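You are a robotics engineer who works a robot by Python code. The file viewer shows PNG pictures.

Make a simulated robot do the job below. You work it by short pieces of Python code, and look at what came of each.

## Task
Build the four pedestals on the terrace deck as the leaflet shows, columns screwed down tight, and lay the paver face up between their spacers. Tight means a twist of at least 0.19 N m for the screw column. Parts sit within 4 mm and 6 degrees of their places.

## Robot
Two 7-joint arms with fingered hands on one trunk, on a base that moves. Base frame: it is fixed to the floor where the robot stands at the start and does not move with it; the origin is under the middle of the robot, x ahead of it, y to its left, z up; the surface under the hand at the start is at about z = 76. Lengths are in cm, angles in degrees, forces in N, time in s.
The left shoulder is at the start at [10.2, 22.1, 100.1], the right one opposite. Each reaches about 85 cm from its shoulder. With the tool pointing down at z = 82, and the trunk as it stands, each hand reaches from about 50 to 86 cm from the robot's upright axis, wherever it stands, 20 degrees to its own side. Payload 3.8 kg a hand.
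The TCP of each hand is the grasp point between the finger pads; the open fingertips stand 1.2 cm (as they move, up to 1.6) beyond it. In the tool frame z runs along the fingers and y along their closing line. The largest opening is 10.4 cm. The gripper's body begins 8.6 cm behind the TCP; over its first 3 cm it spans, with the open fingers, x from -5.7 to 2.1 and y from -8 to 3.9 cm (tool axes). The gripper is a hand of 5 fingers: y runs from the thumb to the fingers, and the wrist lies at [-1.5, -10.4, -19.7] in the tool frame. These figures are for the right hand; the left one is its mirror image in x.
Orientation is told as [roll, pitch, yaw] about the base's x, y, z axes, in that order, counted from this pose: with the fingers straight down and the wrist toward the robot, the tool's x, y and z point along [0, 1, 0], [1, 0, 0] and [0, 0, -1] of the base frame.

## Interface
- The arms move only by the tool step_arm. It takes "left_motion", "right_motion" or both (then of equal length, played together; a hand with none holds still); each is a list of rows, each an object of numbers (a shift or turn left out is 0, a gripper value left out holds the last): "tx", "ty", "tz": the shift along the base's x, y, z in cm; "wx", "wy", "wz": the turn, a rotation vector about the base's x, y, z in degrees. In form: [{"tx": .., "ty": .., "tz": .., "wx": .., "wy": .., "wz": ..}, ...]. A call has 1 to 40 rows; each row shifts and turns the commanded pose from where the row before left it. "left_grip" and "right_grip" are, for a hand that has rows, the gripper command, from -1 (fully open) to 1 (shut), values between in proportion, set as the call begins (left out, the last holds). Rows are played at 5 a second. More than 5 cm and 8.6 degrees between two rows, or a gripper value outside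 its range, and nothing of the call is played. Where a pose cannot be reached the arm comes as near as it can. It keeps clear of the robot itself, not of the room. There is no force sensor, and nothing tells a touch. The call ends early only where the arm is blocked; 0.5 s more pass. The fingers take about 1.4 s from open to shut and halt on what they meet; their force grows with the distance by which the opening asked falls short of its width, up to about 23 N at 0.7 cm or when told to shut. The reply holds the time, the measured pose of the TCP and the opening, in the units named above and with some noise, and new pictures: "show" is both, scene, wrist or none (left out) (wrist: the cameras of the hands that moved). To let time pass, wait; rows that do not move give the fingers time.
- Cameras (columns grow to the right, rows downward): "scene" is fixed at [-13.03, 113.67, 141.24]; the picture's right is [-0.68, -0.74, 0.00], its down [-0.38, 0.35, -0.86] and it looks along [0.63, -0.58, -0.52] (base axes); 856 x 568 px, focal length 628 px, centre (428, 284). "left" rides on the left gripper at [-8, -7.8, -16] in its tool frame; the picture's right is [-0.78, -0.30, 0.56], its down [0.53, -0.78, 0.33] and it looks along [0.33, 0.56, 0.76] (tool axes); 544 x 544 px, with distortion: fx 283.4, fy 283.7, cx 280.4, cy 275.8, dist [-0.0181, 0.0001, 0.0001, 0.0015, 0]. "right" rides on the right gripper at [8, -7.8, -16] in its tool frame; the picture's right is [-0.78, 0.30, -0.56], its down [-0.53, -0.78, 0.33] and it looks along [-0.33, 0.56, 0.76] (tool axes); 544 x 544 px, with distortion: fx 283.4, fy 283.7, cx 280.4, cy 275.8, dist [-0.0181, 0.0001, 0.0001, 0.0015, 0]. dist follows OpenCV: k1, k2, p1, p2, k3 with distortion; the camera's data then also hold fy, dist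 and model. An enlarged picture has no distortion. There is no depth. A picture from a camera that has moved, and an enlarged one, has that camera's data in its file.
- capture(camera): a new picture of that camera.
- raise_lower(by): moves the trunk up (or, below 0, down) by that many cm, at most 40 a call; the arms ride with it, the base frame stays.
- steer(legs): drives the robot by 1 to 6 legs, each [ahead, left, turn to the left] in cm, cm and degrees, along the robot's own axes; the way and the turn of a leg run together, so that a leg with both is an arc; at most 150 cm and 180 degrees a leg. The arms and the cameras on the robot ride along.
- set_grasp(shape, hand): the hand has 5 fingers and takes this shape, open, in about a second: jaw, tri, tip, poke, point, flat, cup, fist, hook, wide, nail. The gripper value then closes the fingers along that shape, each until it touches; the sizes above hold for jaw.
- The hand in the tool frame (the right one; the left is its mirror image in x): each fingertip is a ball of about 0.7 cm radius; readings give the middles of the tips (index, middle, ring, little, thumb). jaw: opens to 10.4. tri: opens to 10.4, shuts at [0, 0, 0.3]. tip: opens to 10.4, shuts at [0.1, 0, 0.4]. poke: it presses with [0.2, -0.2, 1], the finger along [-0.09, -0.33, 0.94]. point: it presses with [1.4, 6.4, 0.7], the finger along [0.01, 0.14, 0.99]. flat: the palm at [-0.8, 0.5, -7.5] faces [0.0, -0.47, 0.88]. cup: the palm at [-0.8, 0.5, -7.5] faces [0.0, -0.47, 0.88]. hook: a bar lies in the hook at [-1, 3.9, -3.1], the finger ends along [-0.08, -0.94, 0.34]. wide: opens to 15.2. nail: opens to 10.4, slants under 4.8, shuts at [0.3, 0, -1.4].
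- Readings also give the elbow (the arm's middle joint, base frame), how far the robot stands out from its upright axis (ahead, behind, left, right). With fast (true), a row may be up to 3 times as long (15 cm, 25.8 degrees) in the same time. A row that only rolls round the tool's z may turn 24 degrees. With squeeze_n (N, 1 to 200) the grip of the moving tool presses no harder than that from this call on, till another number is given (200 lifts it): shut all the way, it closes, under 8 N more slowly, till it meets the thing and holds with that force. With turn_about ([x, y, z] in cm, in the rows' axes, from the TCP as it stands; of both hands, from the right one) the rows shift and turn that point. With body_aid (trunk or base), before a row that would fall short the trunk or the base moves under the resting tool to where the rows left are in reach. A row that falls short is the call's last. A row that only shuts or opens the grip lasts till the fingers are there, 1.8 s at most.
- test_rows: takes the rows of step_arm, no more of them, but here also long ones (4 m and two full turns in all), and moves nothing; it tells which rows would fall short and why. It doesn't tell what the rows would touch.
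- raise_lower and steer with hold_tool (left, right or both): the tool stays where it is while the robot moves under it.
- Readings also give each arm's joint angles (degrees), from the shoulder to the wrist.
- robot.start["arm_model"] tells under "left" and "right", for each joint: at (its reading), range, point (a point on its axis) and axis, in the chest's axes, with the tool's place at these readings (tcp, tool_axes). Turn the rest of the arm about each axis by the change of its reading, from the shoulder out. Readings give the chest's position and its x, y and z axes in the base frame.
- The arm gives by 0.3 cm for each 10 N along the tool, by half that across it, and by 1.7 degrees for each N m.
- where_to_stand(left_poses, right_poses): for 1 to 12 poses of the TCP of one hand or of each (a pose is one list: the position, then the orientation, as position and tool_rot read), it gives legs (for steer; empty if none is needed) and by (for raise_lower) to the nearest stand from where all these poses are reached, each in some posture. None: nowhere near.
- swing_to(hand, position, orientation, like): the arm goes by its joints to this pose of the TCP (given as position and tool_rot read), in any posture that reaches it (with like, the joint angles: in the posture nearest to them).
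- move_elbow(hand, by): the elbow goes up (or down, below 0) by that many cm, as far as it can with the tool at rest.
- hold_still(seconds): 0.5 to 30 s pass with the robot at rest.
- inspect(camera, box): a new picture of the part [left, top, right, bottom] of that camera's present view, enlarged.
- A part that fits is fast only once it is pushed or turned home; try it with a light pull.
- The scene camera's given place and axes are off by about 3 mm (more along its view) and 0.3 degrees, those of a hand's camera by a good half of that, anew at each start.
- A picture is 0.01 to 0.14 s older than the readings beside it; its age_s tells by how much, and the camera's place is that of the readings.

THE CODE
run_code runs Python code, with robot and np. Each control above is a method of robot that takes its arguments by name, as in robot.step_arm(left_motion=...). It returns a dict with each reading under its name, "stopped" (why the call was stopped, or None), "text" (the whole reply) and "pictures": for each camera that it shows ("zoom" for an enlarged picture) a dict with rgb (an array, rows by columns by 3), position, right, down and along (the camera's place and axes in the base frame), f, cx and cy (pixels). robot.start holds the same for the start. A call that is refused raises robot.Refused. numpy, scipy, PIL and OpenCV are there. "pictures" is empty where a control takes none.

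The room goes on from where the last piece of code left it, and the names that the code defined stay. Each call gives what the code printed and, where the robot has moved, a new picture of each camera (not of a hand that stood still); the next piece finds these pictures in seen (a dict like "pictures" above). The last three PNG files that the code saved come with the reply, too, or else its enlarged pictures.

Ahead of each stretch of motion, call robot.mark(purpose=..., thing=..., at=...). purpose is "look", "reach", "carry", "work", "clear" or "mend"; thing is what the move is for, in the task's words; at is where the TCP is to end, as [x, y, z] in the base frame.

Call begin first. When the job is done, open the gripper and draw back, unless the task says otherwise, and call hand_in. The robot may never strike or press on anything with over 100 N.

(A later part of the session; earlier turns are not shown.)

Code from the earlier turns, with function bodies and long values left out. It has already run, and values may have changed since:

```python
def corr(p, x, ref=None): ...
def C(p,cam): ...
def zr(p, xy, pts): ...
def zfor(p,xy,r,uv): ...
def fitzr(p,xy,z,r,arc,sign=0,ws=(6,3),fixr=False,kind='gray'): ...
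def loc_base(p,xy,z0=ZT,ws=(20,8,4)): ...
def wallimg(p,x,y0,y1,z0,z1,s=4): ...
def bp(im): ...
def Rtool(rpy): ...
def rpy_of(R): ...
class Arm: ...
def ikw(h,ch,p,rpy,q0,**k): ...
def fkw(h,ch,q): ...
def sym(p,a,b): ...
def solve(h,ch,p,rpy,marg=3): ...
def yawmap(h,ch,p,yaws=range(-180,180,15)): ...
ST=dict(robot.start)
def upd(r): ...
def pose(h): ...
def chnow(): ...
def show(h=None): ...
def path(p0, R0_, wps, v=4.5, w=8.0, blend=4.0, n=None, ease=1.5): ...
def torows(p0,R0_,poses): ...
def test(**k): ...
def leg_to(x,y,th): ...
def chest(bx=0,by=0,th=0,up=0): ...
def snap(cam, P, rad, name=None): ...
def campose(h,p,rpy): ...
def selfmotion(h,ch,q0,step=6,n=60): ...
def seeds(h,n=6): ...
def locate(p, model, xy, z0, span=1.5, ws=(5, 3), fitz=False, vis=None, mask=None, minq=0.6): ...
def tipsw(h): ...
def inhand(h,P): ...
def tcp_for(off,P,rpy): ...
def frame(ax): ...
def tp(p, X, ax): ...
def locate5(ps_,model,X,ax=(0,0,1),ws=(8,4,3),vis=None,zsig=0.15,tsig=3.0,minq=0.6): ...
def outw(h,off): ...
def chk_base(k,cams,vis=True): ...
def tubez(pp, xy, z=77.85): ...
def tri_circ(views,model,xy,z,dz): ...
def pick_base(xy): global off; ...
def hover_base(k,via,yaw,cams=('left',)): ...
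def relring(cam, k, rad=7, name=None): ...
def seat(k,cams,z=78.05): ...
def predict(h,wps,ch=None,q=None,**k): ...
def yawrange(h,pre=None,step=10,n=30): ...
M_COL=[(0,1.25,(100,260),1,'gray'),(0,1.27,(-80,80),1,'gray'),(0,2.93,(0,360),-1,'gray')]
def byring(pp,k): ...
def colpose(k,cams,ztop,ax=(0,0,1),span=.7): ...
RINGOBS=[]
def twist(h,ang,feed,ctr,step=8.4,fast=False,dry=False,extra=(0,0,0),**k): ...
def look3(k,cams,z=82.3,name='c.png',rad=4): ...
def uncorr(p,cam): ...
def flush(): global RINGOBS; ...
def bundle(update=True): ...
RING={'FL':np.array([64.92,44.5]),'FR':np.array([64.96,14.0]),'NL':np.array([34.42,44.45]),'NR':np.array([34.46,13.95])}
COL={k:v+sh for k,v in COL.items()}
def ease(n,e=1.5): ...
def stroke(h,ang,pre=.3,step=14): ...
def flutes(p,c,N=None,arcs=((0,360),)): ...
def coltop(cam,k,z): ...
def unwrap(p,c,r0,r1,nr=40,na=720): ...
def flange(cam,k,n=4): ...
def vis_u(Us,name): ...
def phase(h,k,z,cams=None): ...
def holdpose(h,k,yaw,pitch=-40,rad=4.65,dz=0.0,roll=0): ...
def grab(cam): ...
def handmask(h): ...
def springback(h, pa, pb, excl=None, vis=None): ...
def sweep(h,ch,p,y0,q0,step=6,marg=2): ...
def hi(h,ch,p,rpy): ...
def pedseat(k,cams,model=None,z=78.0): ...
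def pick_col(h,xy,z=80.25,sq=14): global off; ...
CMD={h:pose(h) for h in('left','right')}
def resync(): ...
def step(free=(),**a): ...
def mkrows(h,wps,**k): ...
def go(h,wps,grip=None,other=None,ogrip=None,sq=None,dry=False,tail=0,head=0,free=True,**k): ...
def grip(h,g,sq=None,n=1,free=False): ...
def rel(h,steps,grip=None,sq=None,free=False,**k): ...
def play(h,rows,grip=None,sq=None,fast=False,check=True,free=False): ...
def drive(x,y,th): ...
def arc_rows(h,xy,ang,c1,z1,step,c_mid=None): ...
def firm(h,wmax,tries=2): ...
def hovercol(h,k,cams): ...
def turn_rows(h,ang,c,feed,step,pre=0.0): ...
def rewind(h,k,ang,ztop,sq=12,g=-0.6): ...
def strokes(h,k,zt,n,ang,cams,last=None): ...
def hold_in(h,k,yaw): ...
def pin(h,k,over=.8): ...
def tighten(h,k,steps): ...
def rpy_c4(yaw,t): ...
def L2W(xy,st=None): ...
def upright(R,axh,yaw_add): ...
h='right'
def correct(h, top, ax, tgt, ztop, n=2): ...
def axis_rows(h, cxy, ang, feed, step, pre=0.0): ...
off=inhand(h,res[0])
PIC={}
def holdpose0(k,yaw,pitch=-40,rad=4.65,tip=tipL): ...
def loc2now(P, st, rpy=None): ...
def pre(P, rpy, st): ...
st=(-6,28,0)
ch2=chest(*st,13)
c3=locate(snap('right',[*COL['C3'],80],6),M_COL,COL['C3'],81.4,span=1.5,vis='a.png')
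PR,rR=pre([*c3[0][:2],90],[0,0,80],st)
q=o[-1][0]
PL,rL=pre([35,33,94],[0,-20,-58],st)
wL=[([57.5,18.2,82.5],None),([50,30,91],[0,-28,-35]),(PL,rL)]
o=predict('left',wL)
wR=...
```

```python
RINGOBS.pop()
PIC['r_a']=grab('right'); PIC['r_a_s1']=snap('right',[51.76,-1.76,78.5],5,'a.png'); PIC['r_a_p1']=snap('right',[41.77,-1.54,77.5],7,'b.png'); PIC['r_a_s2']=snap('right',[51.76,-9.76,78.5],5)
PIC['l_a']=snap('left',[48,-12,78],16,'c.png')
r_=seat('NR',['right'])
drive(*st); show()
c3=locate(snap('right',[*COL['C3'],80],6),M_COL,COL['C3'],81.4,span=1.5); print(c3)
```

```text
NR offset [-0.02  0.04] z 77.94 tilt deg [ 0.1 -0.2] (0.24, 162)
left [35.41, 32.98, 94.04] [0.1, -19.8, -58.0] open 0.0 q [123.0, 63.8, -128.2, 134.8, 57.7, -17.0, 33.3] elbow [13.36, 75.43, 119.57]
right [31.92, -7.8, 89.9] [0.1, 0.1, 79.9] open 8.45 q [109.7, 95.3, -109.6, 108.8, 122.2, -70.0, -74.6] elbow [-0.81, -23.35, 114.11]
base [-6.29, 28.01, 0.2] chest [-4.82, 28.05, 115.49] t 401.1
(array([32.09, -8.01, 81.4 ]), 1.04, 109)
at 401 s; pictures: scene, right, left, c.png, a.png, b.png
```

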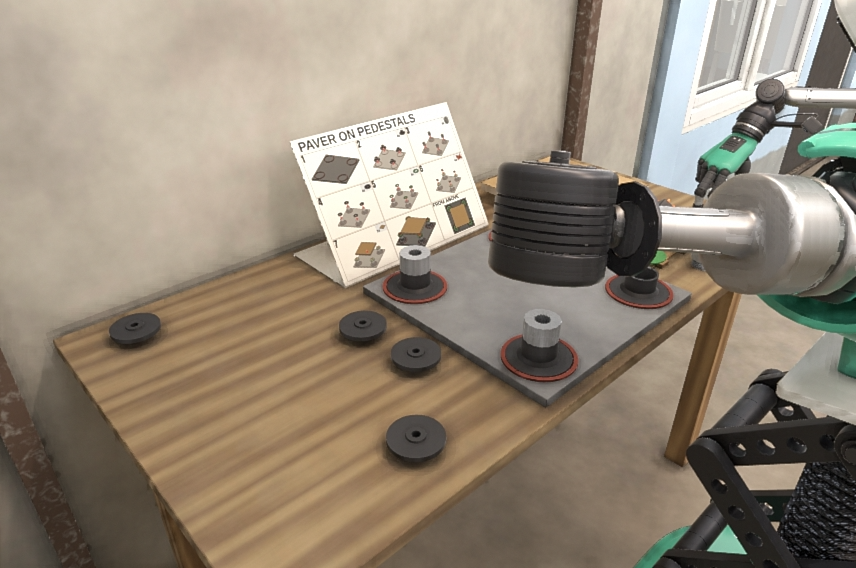

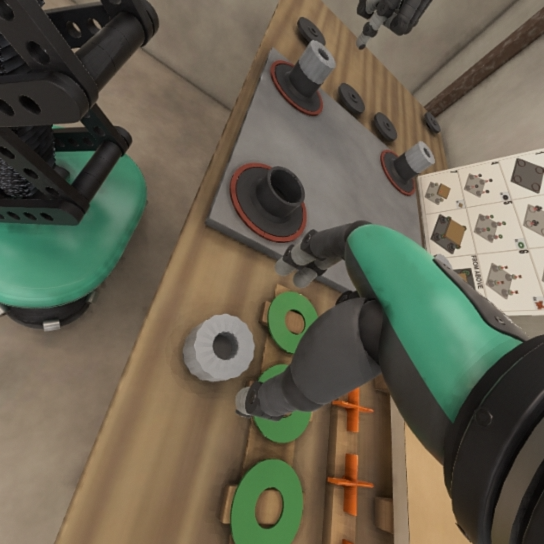

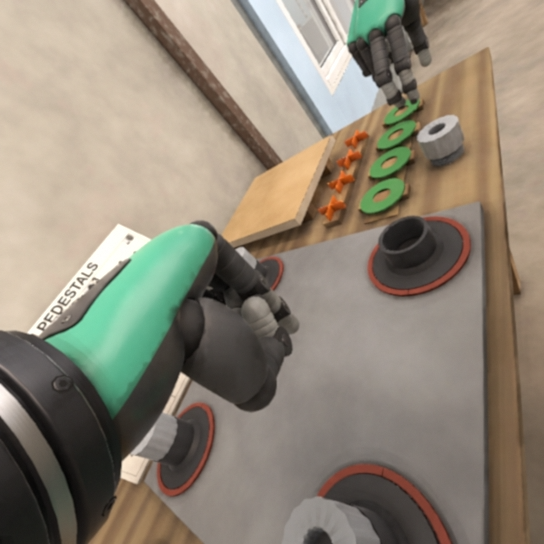

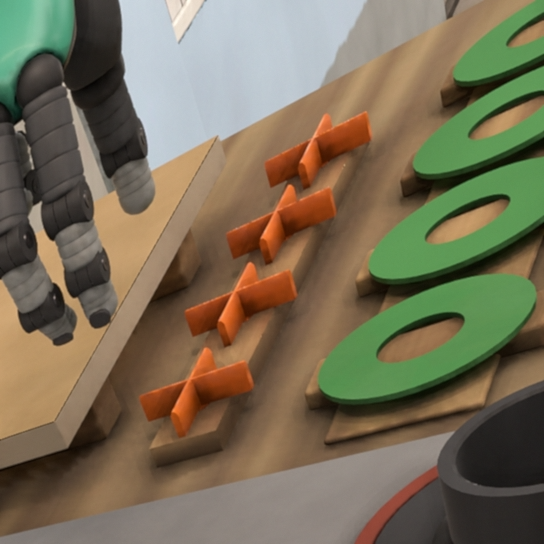

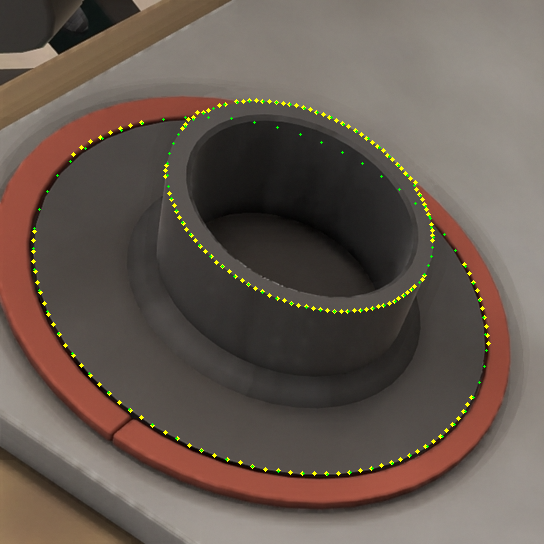

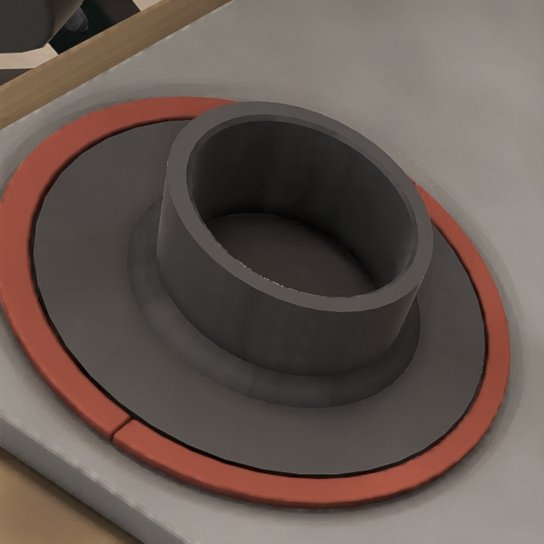

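```python
PIC['r_b']=grab('right'); PIC['l_b']=snap('left',[48,-12,78],16)
for i,y in enumerate((-11.05,-20.56)): PIC['r_b_p%d'%(i+2)]=snap('right',[41.77,y,77.5],7)
PIC['r_b_s']=snap('right',[51.76,-14,78.5],9)
pick_col('right',[32.05,-8.0]); print(firm('right',5.45))
```

```text
right [32.05, -7.78, 80.36] [0.1, 0.1, 79.9] open 5.07 q [99.6, 89.2, -116.3, 103.0, 125.1, -56.1, -85.3] elbow [1.97, -23.03, 113.62]
base [-6.29, 28.01, 0.2] chest [-5.03, 28.06, 115.55] t 404.4
[[0.86, 3.0, 0.43], [-0.89, 3.0, 0.4], [-2.49, -0.6, -5.68], [-3.62, -0.78, -6.28], [-0.04, -3.59, 0.27]]
held (array([32.03, -8.12, 81.4 ]), 0.98, 96) [-0.04 -0.34 -1.04]
True
at 404 s; pictures: scene, right, 1161_zoom.png, 1163_zoom.png, 1168_zoom.png
```

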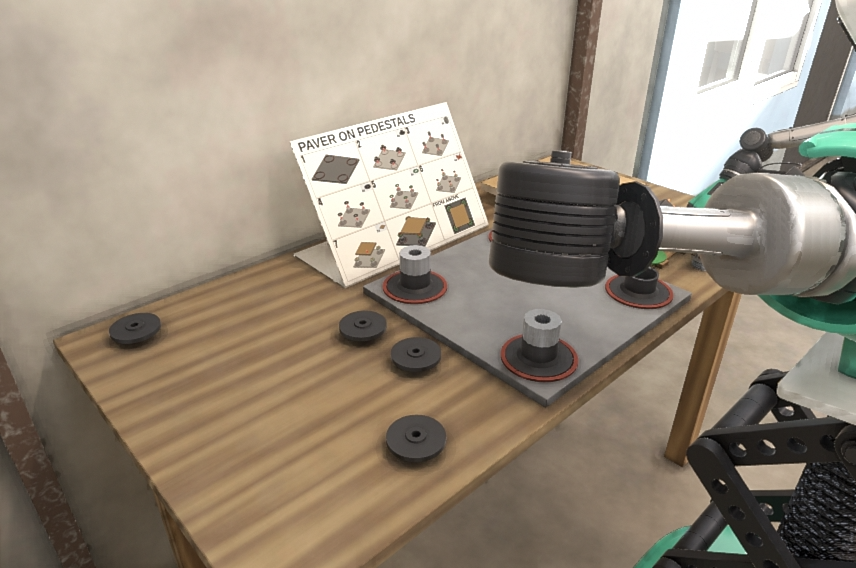

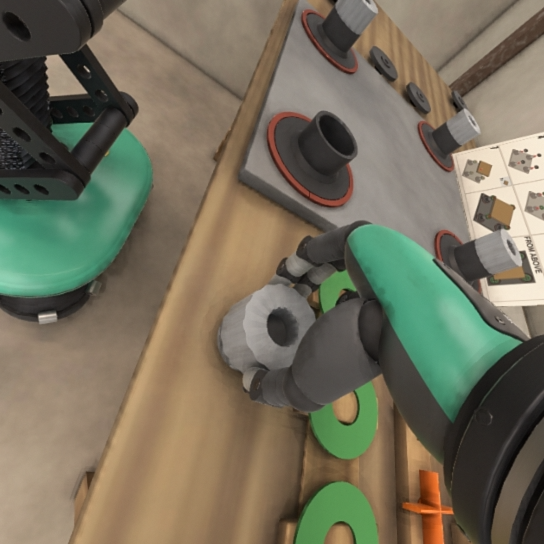

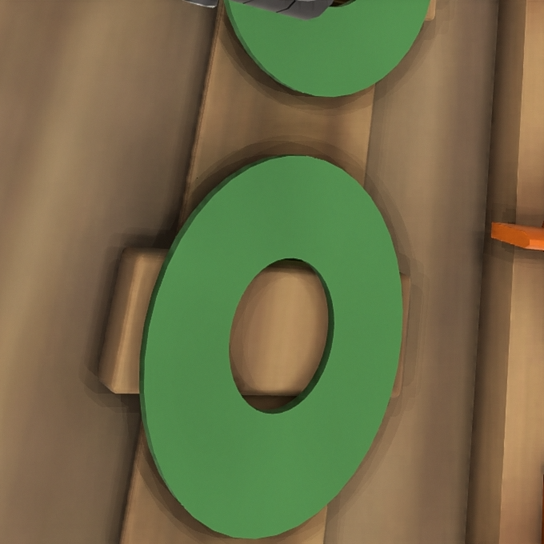

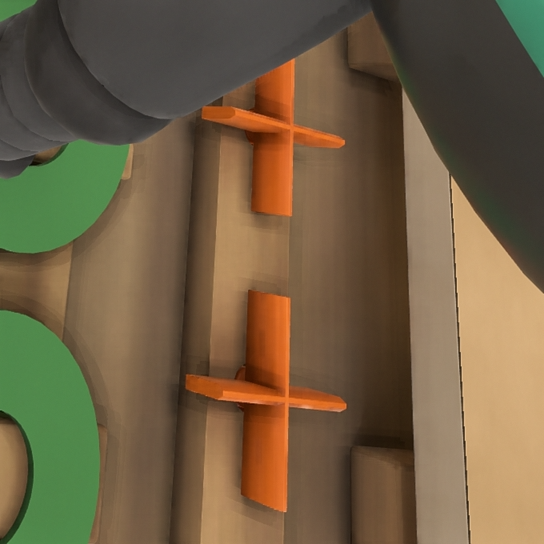

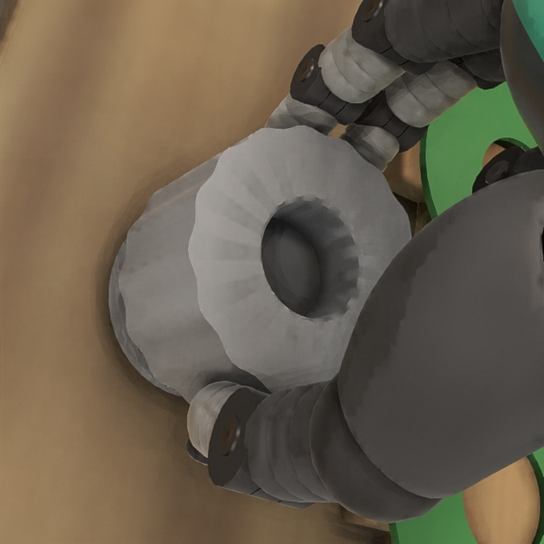

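```python
T=tcp_for(off,[*RING['NR'],87.75],[0,0,105])
robot.mark(purpose='carry',thing='screw column, to the near right base',at=T.round(1).tolist())
p0=pose(h)[0]
go(h,[(p0+[0,0,7],None),(T+[0,-5,3],[0,0,100]),(T+[0,0,1.6],[0,0,105]),(T,None)],blend=3); show(h)
res,bs,V=hovercol(h,'NR',['right','left','scene'][:2])
```

```text
right [34.52, 14.25, 86.82] [0.1, 0.1, 105.1] open 4.86 q [102.9, 59.7, -109.6, 110.2, 122.7, -56.9, -69.8] elbow [16.33, -17.79, 115.52]
base [-6.29, 28.01, 0.2] chest [-5.0, 28.03, 115.53] t 406.7
right ring (array([34.57, 14.  , 78.27]), 0.26, 81)
left ring (array([34.6 , 13.86, 78.27]), 0.26, 96)
top [34.58 13.91 87.8 ] tilt [1.1 0.6] (1.04, 249) foot [34.48 13.86 82.7 ] base [34.45 13.97 78.01] (0.29, 135) shift [-0.03  0.11]
at 407 s; pictures: scene, right, a.png, b.png
```

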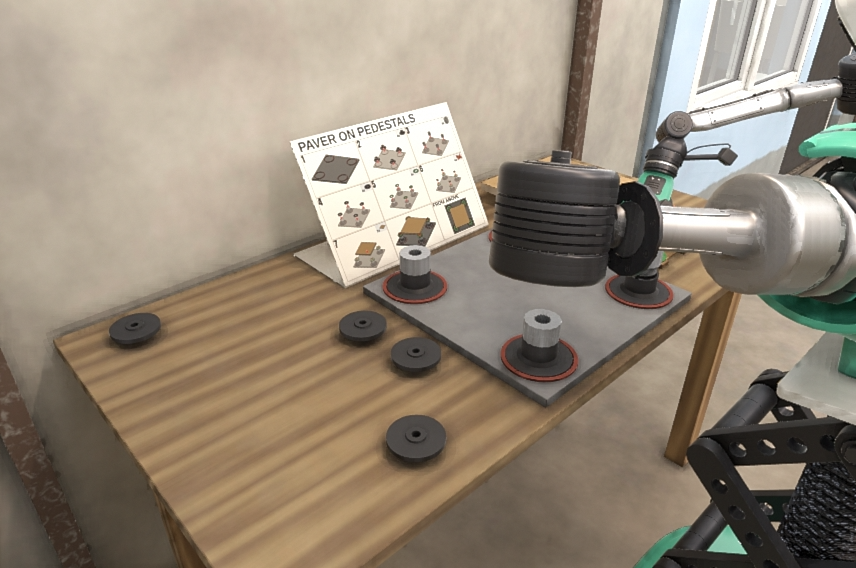

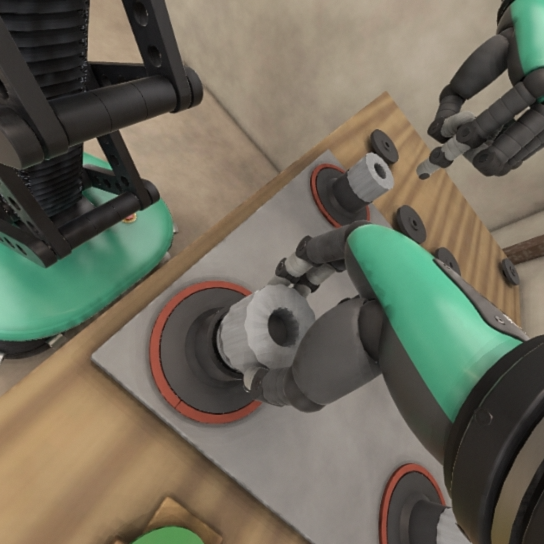

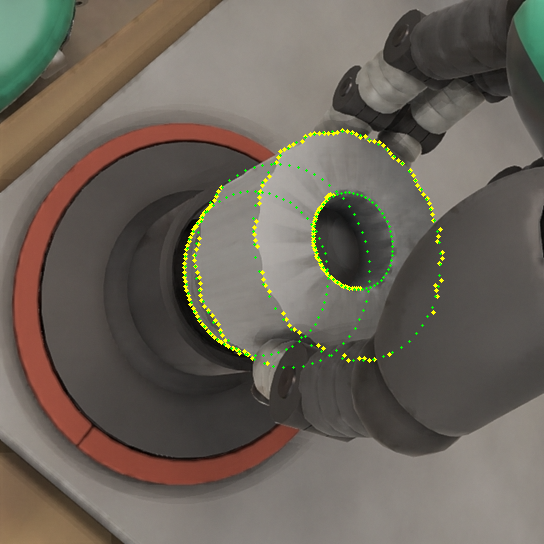

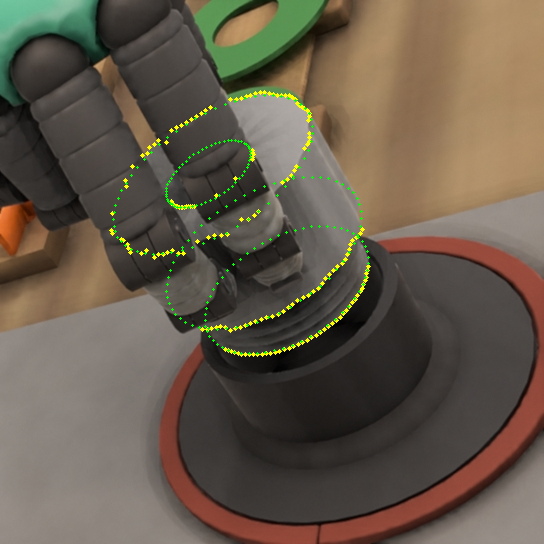

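```python
rel(h,[(-.04,.1,-.3),(0,0,-.35),(0,0,-.25),(0,0,-.2)]); show(h)
res=colpose('NR',['right','left'],86.97); print(inhand(h,res[0]))
look3('NR',['right','left'],z=82.5)
```

```text
right [34.24, 14.3, 85.92] [-0.3, 0.0, 105.2] open 4.86 q [102.2, 59.4, -110.8, 109.8, 122.6, -55.4, -70.9] elbow [16.09, -17.71, 115.6]
base [-6.28, 28.01, 0.2] chest [-5.02, 28.1, 115.62] t 407.7
NR col top [34.41 13.91 86.96] off [-0.05 -0.04] tilt [-0.4  0.2] (0.99, 186)
[-0.07 -0.42 -1.04]
at 408 s; pictures: scene, right, a.png, b.png, c.png
```

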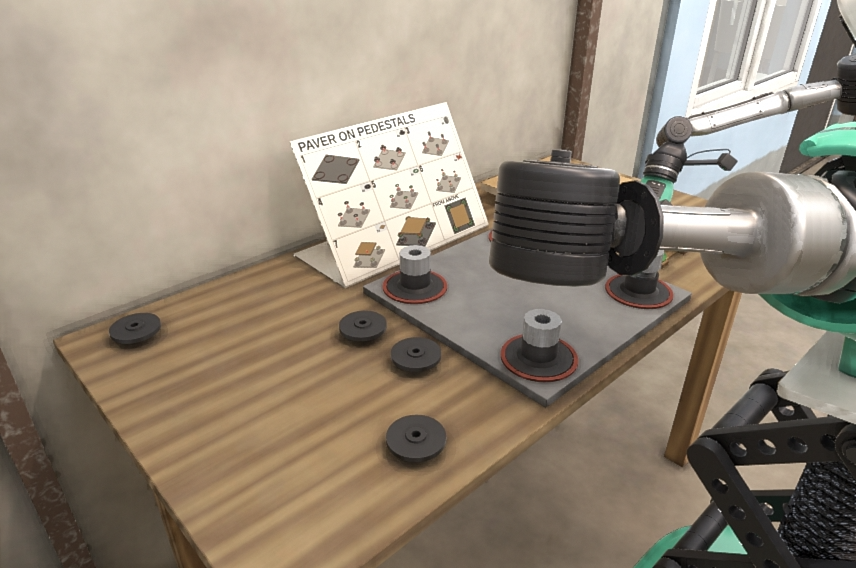

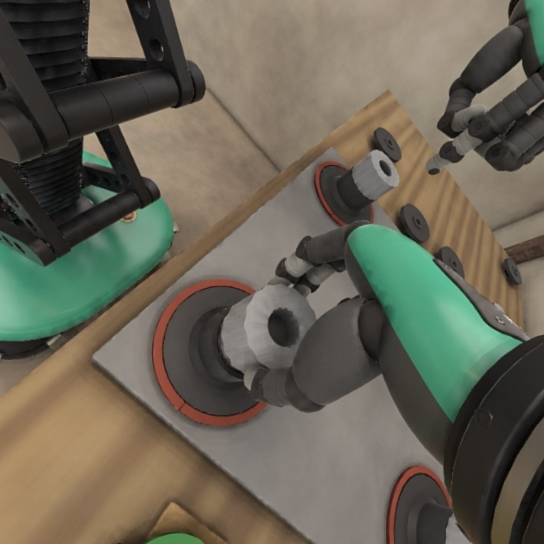

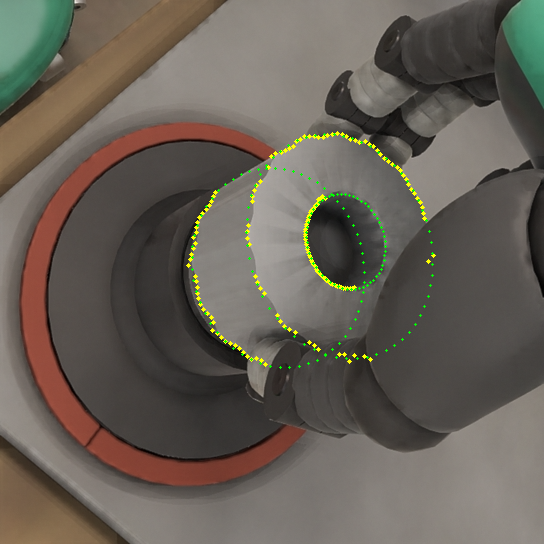

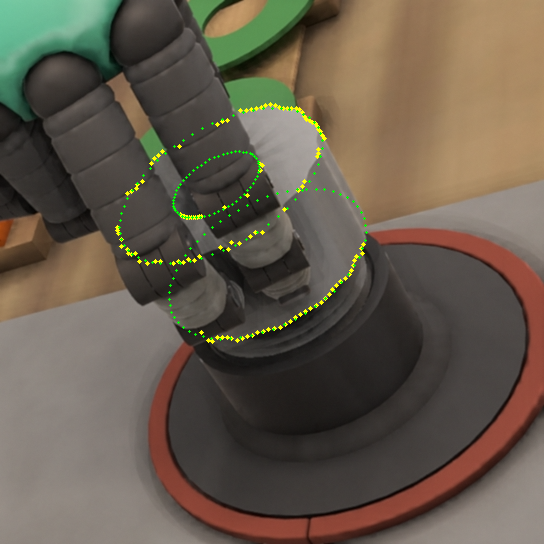

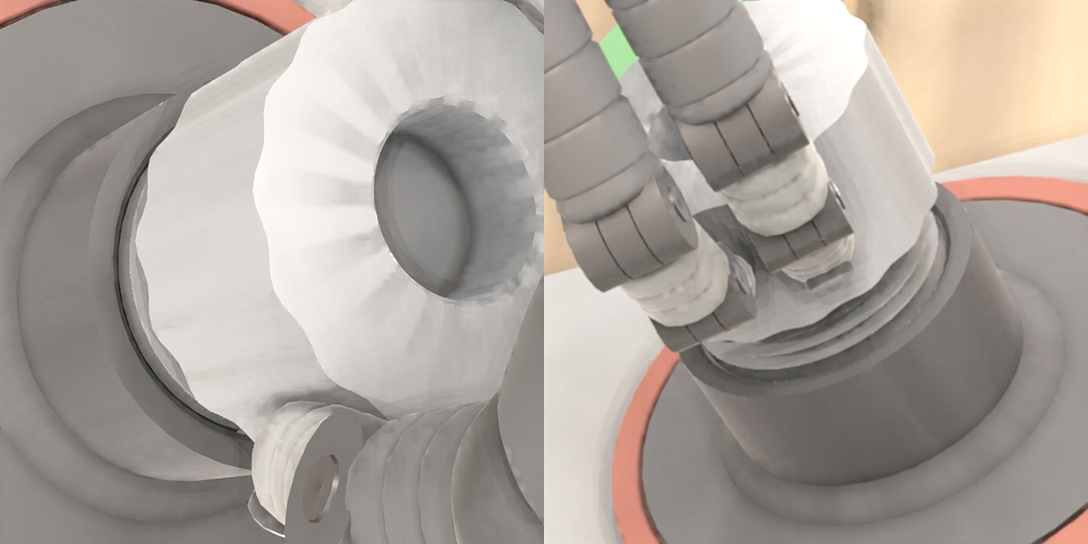

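```python
robot.mark(purpose='work',thing='screw column, screwing it down',at=[34.5,14.0,84.2])
play(h,turn_rows(h,-175,(-.09,-.40),0.4*175/360,10,pre=.1),fast=True); show(h)
res=colpose('NR',['right','left'],86.77)
print(sweep(h,chnow(),pose(h)[0],-70,ST['right_joint angles']))
```

```text
right [34.64, 13.78, 85.68] [0.1, -0.2, -69.6] open 4.86 q [99.2, 34.5, -108.1, 119.8, 67.0, -108.5, 155.6] elbow [24.75, -8.13, 114.55]
base [-6.29, 28.01, 0.2] chest [-4.98, 28.12, 115.51] t 412.0
NR col top [34.51 13.89 86.76] off [ 0.05 -0.06] tilt [ 0.4 -0.5] (1.09, 230)
{1: (242, array([ 16., -16., 106.])), -1: (-88, array([ 26.,  -6., 115.]))}
at 412 s; pictures: scene, right, a.png, b.png
```

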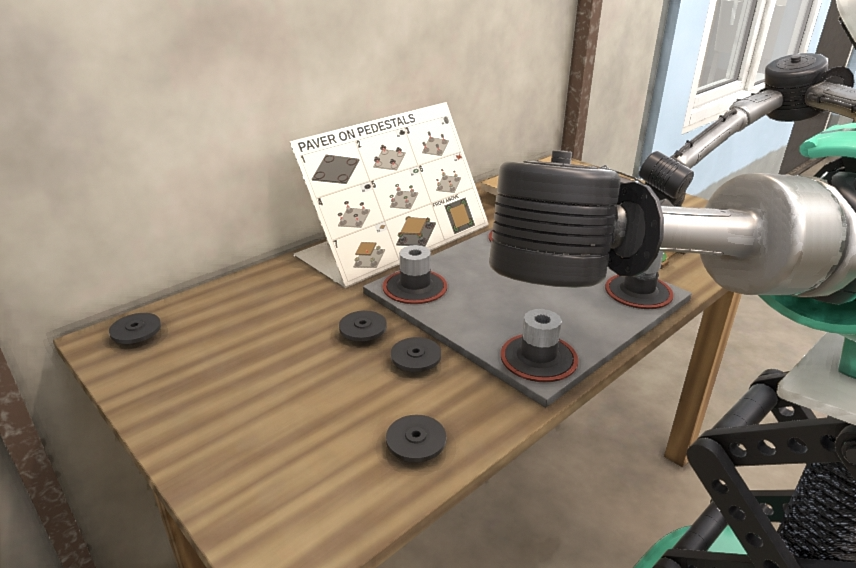

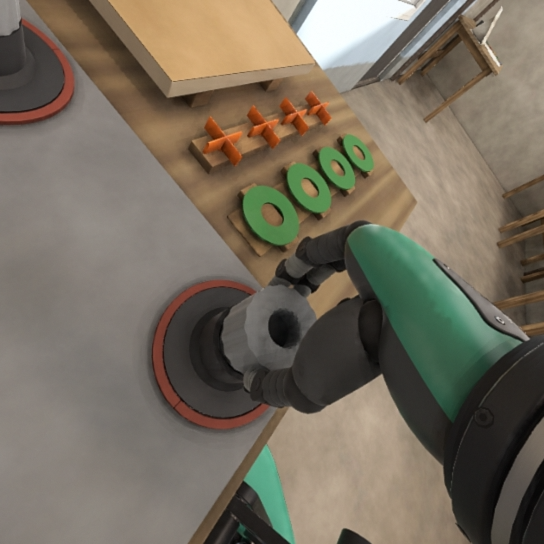

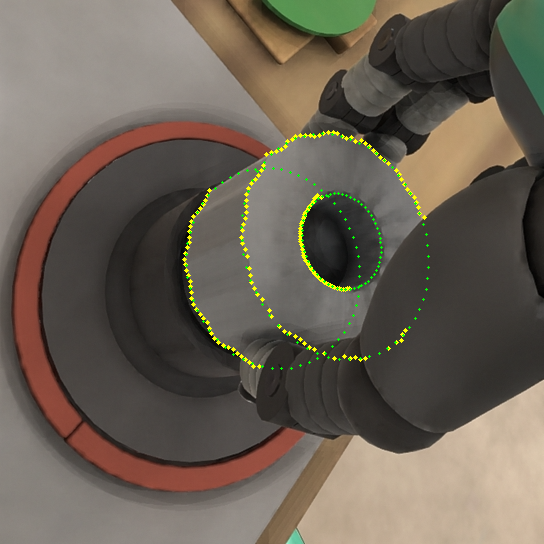

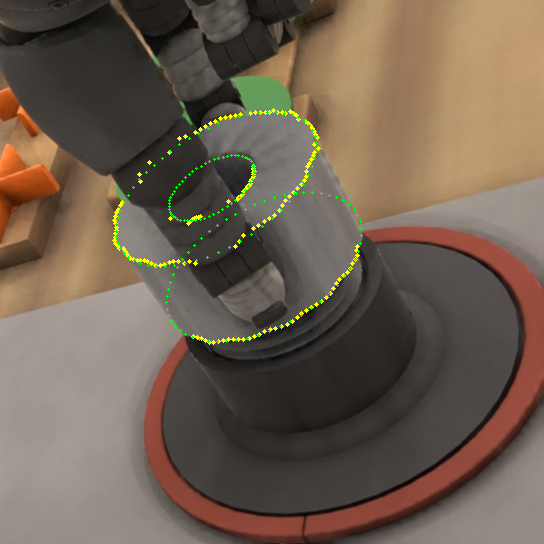

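```python
PIC['r_c']=grab('right'); PIC['r_c_z']=snap('right',[48,-12,78],16); PIC['r_c_pv']=snap('right',[66,-8,80],22)
zt=strokes(h,'NR',86.76,4,286,['right','left'])
```

```text
right [34.84, 13.6, 85.25] [0.0, 0.1, -69.8] open 4.68 q [98.8, 35.0, -108.3, 119.9, 66.4, -108.0, 155.5] elbow [24.64, -8.55, 114.35]
base [-6.29, 28.01, 0.2] chest [-5.04, 28.06, 115.31] t 425.4
NR col top [34.37 13.85 86.44] off [-0.09 -0.1 ] tilt [0.4 0.4] (1.0, 222)
right [34.89, 13.56, 84.89] [0.5, 0.1, -70.1] open 4.75 q [96.2, 35.1, -106.9, 119.2, 64.4, -108.8, 155.4] elbow [24.4, -8.68, 113.25]
base [-6.28, 28.01, 0.2] chest [-4.96, 28.04, 115.59] t 438.2
NR col top [34.37 13.81 86.13] off [-0.09 -0.14] tilt [0.7 0.4] (0.91, 214)
right [34.84, 13.48, 84.55] [0.3, -0.2, -69.9] open 4.72 q [95.4, 35.2, -105.8, 119.3, 63.7, -109.8, 154.9] elbow [24.62, -8.63, 112.59]
base [-6.29, 28.01, 0.2] chest [-4.94, 28.08, 115.2] t 451.1
NR col top [34.4  13.83 85.82] off [-0.06 -0.12] tilt [-0.2  0.8] (0.79, 208)
right [34.81, 13.73, 84.13] [0.1, 0.1, -69.9] open 4.79 q [93.4, 35.3, -105.1, 118.7, 62.4, -109.9, 154.5] elbow [24.4, -8.76, 112.06]
base [-6.29, 28.01, 0.2] chest [-5.11, 28.18, 115.55] t 463.9
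NR col top [34.46 13.83 85.47] off [ 0.   -0.12] tilt [-0.2 -0.1] (0.99, 228)
at 464 s; pictures: scene, right, a.png, b.png
```

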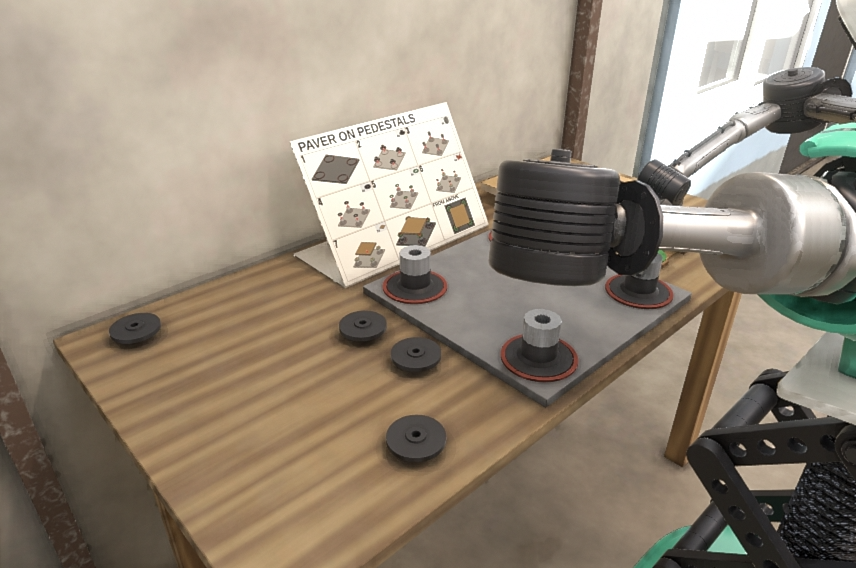

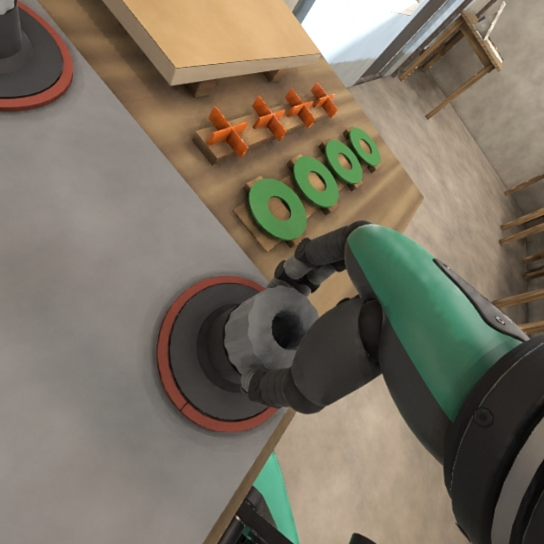

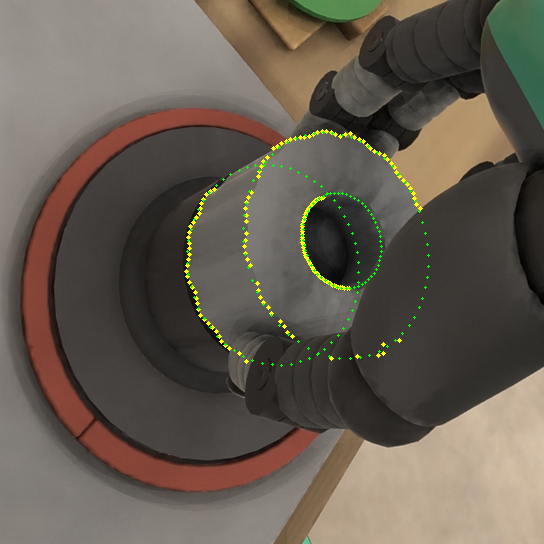

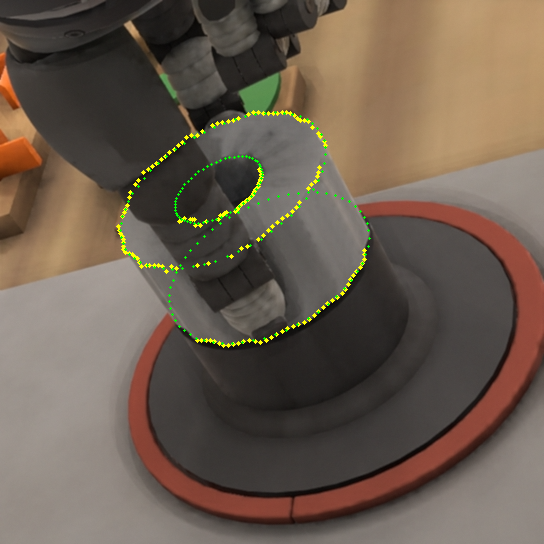

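```python
rewind(h,'NR',280,85.47,sq=17); 
stroke(h,185,pre=.5,step=12)
res=colpose('NR',['right','left'],85.37)
phase(h,'NR',85.37,[h])
T,rpy=holdpose('left','NR',-55); a=np.radians(-55); back=-np.array([np.cos(a),np.sin(a),0])
wps=[(T+back*4+[0,0,3.5],rpy),(T+back*.3+[0,0,1],rpy)]
o=predict('left',wps); print(np.array([x[0] for x in o]).round(0), o[-1][2].round(0), o[-1][3].round(0))
print(go('left',wps,blend=2,v=4,dry=True))
```

```text
right [34.76, 14.39, 84.0] [-0.2, -0.2, 25.6] open 4.67 q [98.1, 67.0, -114.3, 134.9, 38.8, -50.3, 61.6] elbow [12.81, -19.89, 114.03]
base [-6.28, 28.01, 0.2] chest [-5.12, 28.11, 115.69] t 475.5
NR col top [34.42 13.9  85.34] off [-0.04 -0.05] tilt [-0.1  0.2] (0.75, 266)
ribs [(0.05, 7.2)] hand yaw 25.6 ribs in hand 4.1
pred: max err 0.00 end q [ 44.  41. -86. 117. -39. -24.  82.] critical elbow [13.  67.2 95.9]
[[ 115.   64. -123.  135.   47.  -18.   41.]
 [  95.   64. -111.  136.   23.  -21.   56.]
 [  76.   61. -100.  135.    1.  -24.   67.]
 [  60.   56.  -93.  132.  -17.  -25.   74.]
 [  46.   50.  -86.  127.  -36.  -25.   82.]
 [  44.   43.  -86.  120.  -38.  -24.   82.]
 [  44.   41.  -86.  117.  -39.  -24.   82.]] [13. 67. 96.] [21. 36. 89.]
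True
at 476 s; pictures: scene, right, a.png, b.png
```

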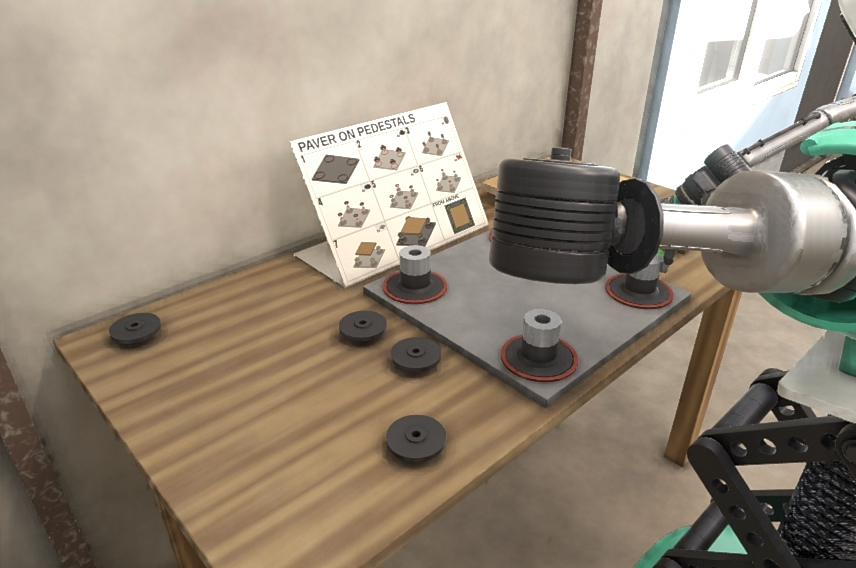

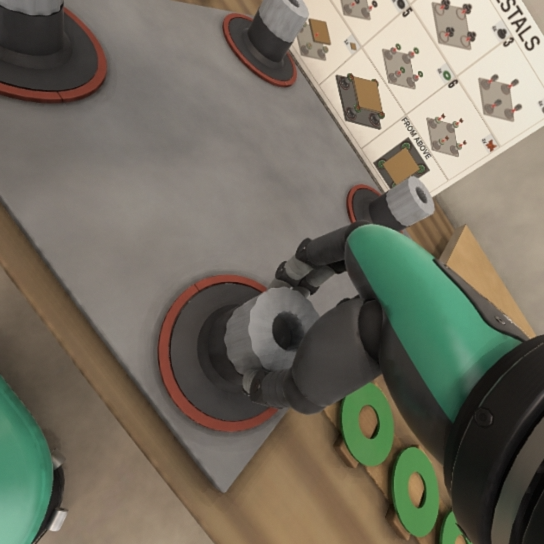

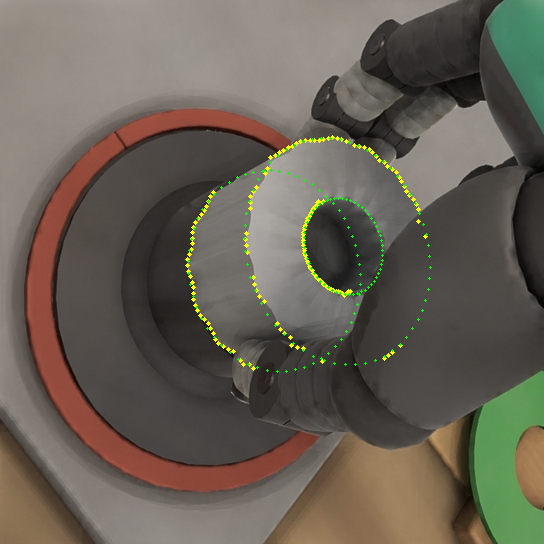

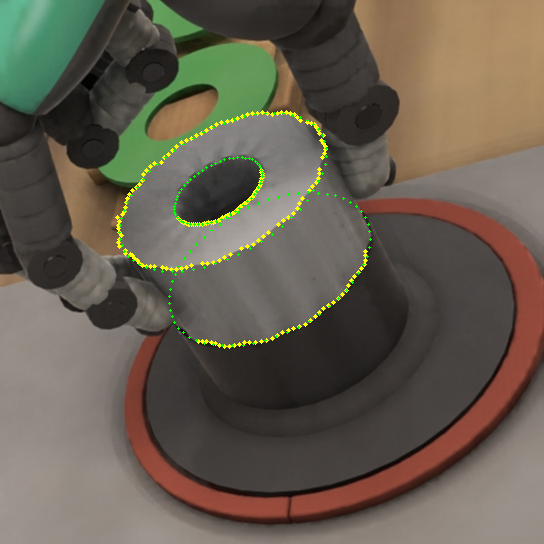

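```python
hold_in('left','NR',-55)
t=tipsw('left')[0]
if abs(np.linalg.norm(t[:2]-RING['NR'])-4.95)<.6 and abs(t[2]-80)<.6:
    robot.mark(purpose='work',thing='base, holding it still',at=[31.8,17.8,79.0])
    pin('left','NR',over=1.15)
    phase(h,'NR',85.37,[h])
    robot.mark(purpose='work',thing='screw column, tightening',at=[34.8,14.3,84.0])
    tighten(h,'NR',[8,8])
look3('NR',['right','left'],z=81,rad=7)
```

```text
pred: max err 0.00 end q [ 44.  41. -86. 117. -39. -24.  82.] critical elbow [13.  67.2 95.9]
left [31.41, 18.42, 80.46] [0.2, -40.0, -55.3] open 0.0 q [45.1, 41.6, -87.3, 118.7, -38.4, -24.9, 82.6] elbow [13.31, 67.37, 96.25]
base [-6.29, 28.01, 0.2] chest [-4.99, 28.1, 115.45] t 477.5
tip [31.36 18.14 80.23] 5.2064282753567905
pinned [31.78, 17.89, 78.71] [31.92 17.88 77.92] [-0.23, 0.34, 0.38] [31.88 17.34 78.64]
ribs [(0.051, 6.5)] hand yaw 25.3 ribs in hand 3.7
lag 0.6 other [31.81, 17.89, 78.71] [-0.45, -3.72, 0.28]
ribs [(0.05, 6.2)] hand yaw 17.7 ribs in hand 11.0
lag 1.8 other [31.92, 17.94, 78.93] [-0.49, -3.84, 0.34]
ribs [(0.051, 4.4)] hand yaw 10.9 ribs in hand 16.0
at 481 s; pictures: scene, right, left, c.png
```

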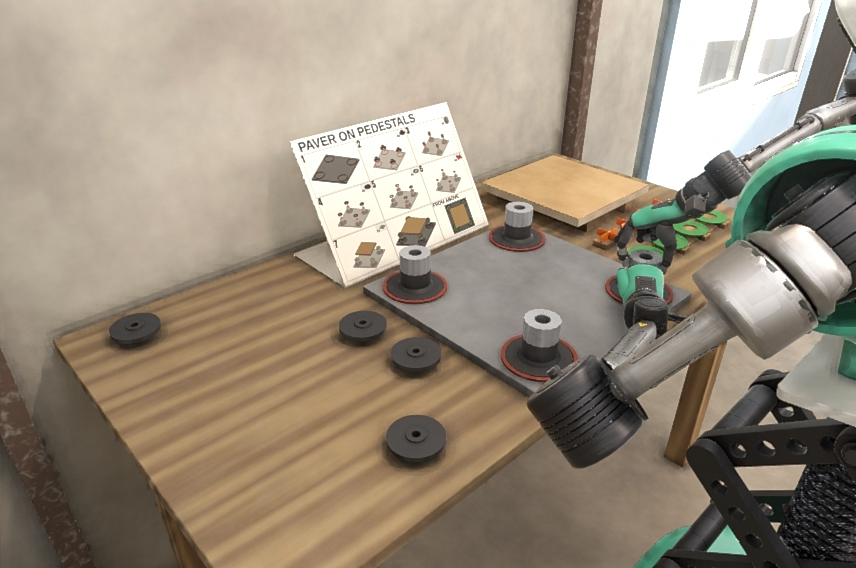

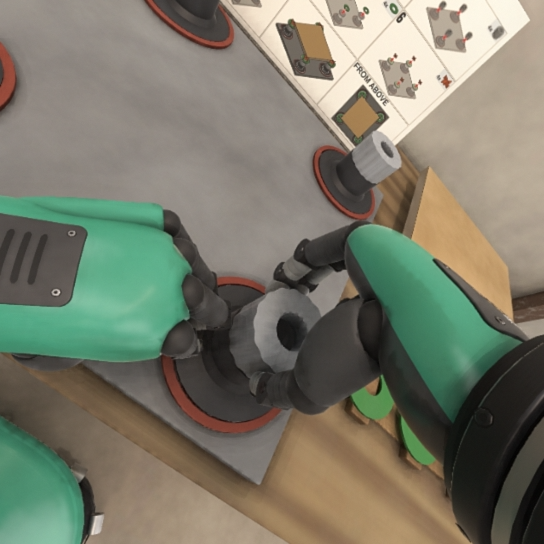

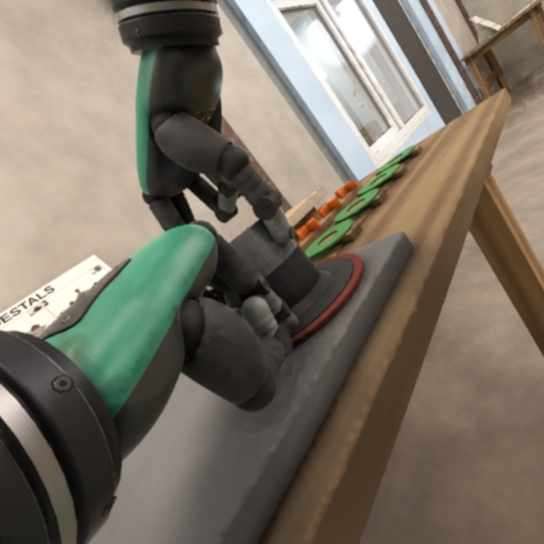

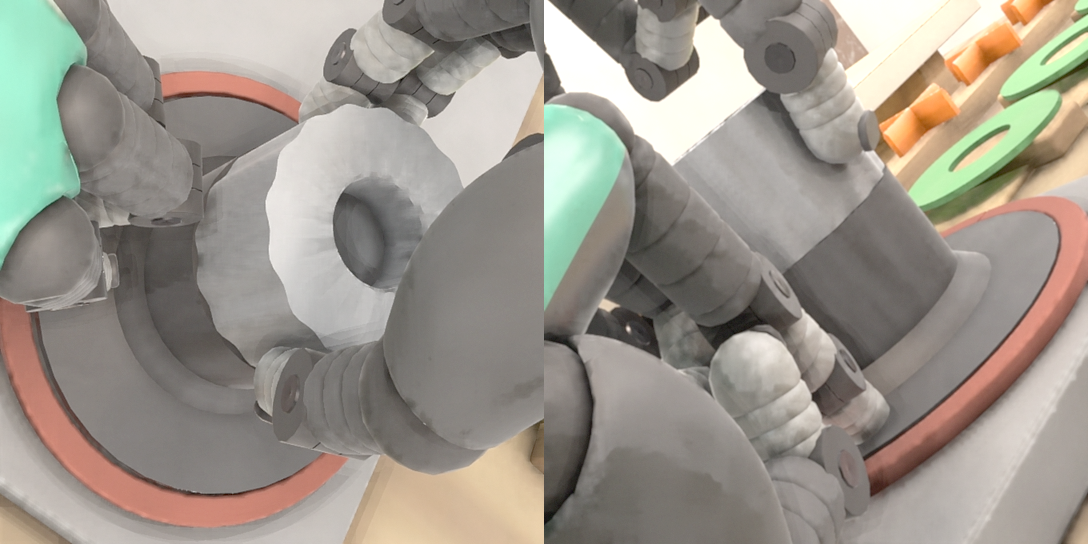

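```python
wR=[([34.8,14.2,89],[0,0,18]),([35,2,91],[0,0,50]),([35,-5,90],[0,0,72])]
wL=[([29.8,20.8,83],None),([33,30,93],[0,-20,-48]),([41,44,93],[0,-5,-38])]
predict('right',wR); o=predict('left',wL+[([48.9,58.5,86],[0,0,-30]),([48.9,58.5,78.1],[0,0,-30])]); print(np.array([x[0] for x in o]).round(0)[::2])
robot.mark(purpose='clear',thing='screw column and base',at=[35,-5,90])
grip('right',-.6,free=True)
go('right',wR,other=wL); show()
upd(robot.set_grasp(shape='tri',hand='left')); CMD['left']=pose('left'); print(ST['left_opening'])
r1=pedseat('NR',['right','left'])
```

```text
pred: max err 0.01 end q [ 112.   91. -112.  109.  120.  -62.  -64.] critical elbow [ 14.  -19.1 114.2]
pred: max err 0.01 end q [  91.   66. -109.   92.   90.  -28.   -6.] critical elbow [12.5 67.6 95.4]
[[  43.   42.  -85.  118.  -41.  -23.   84.]
 [  61.   54.  -93.  135.  -14.  -32.   73.]
 [  89.   63.  -98.  141.   30.  -39.   56.]
 [ 100.   70. -102.  135.   57.  -39.   37.]
 [ 104.   72. -103.  124.   74.  -43.   21.]
 [ 101.   73. -105.  111.   82.  -40.    7.]
 [  96.   70. -107.   97.   90.  -35.   -4.]
 [  91.   66. -109.   92.   90.  -28.   -6.]]
left [40.86, 43.74, 93.02] [0.1, -5.2, -38.2] open 0.0 q [100.4, 72.2, -98.7, 126.1, 71.7, -44.4, 22.7] elbow [10.51, 77.38, 114.88]
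right [35.21, -5.04, 89.88] [0.1, -0.2, 71.8] open 8.52 q [105.5, 90.6, -106.4, 109.2, 120.4, -61.5, -64.0] elbow [1.78, -23.06, 114.5]
base [-6.29, 28.01, 0.2] chest [-5.05, 27.98, 115.51] t 485.6
9.61
NR offset [-0.03  0.02] z 78.01 tilt deg [-0.4  0.1] (0.68, 361)
at 487 s; pictures: scene, right, left, a.png, b.png
```

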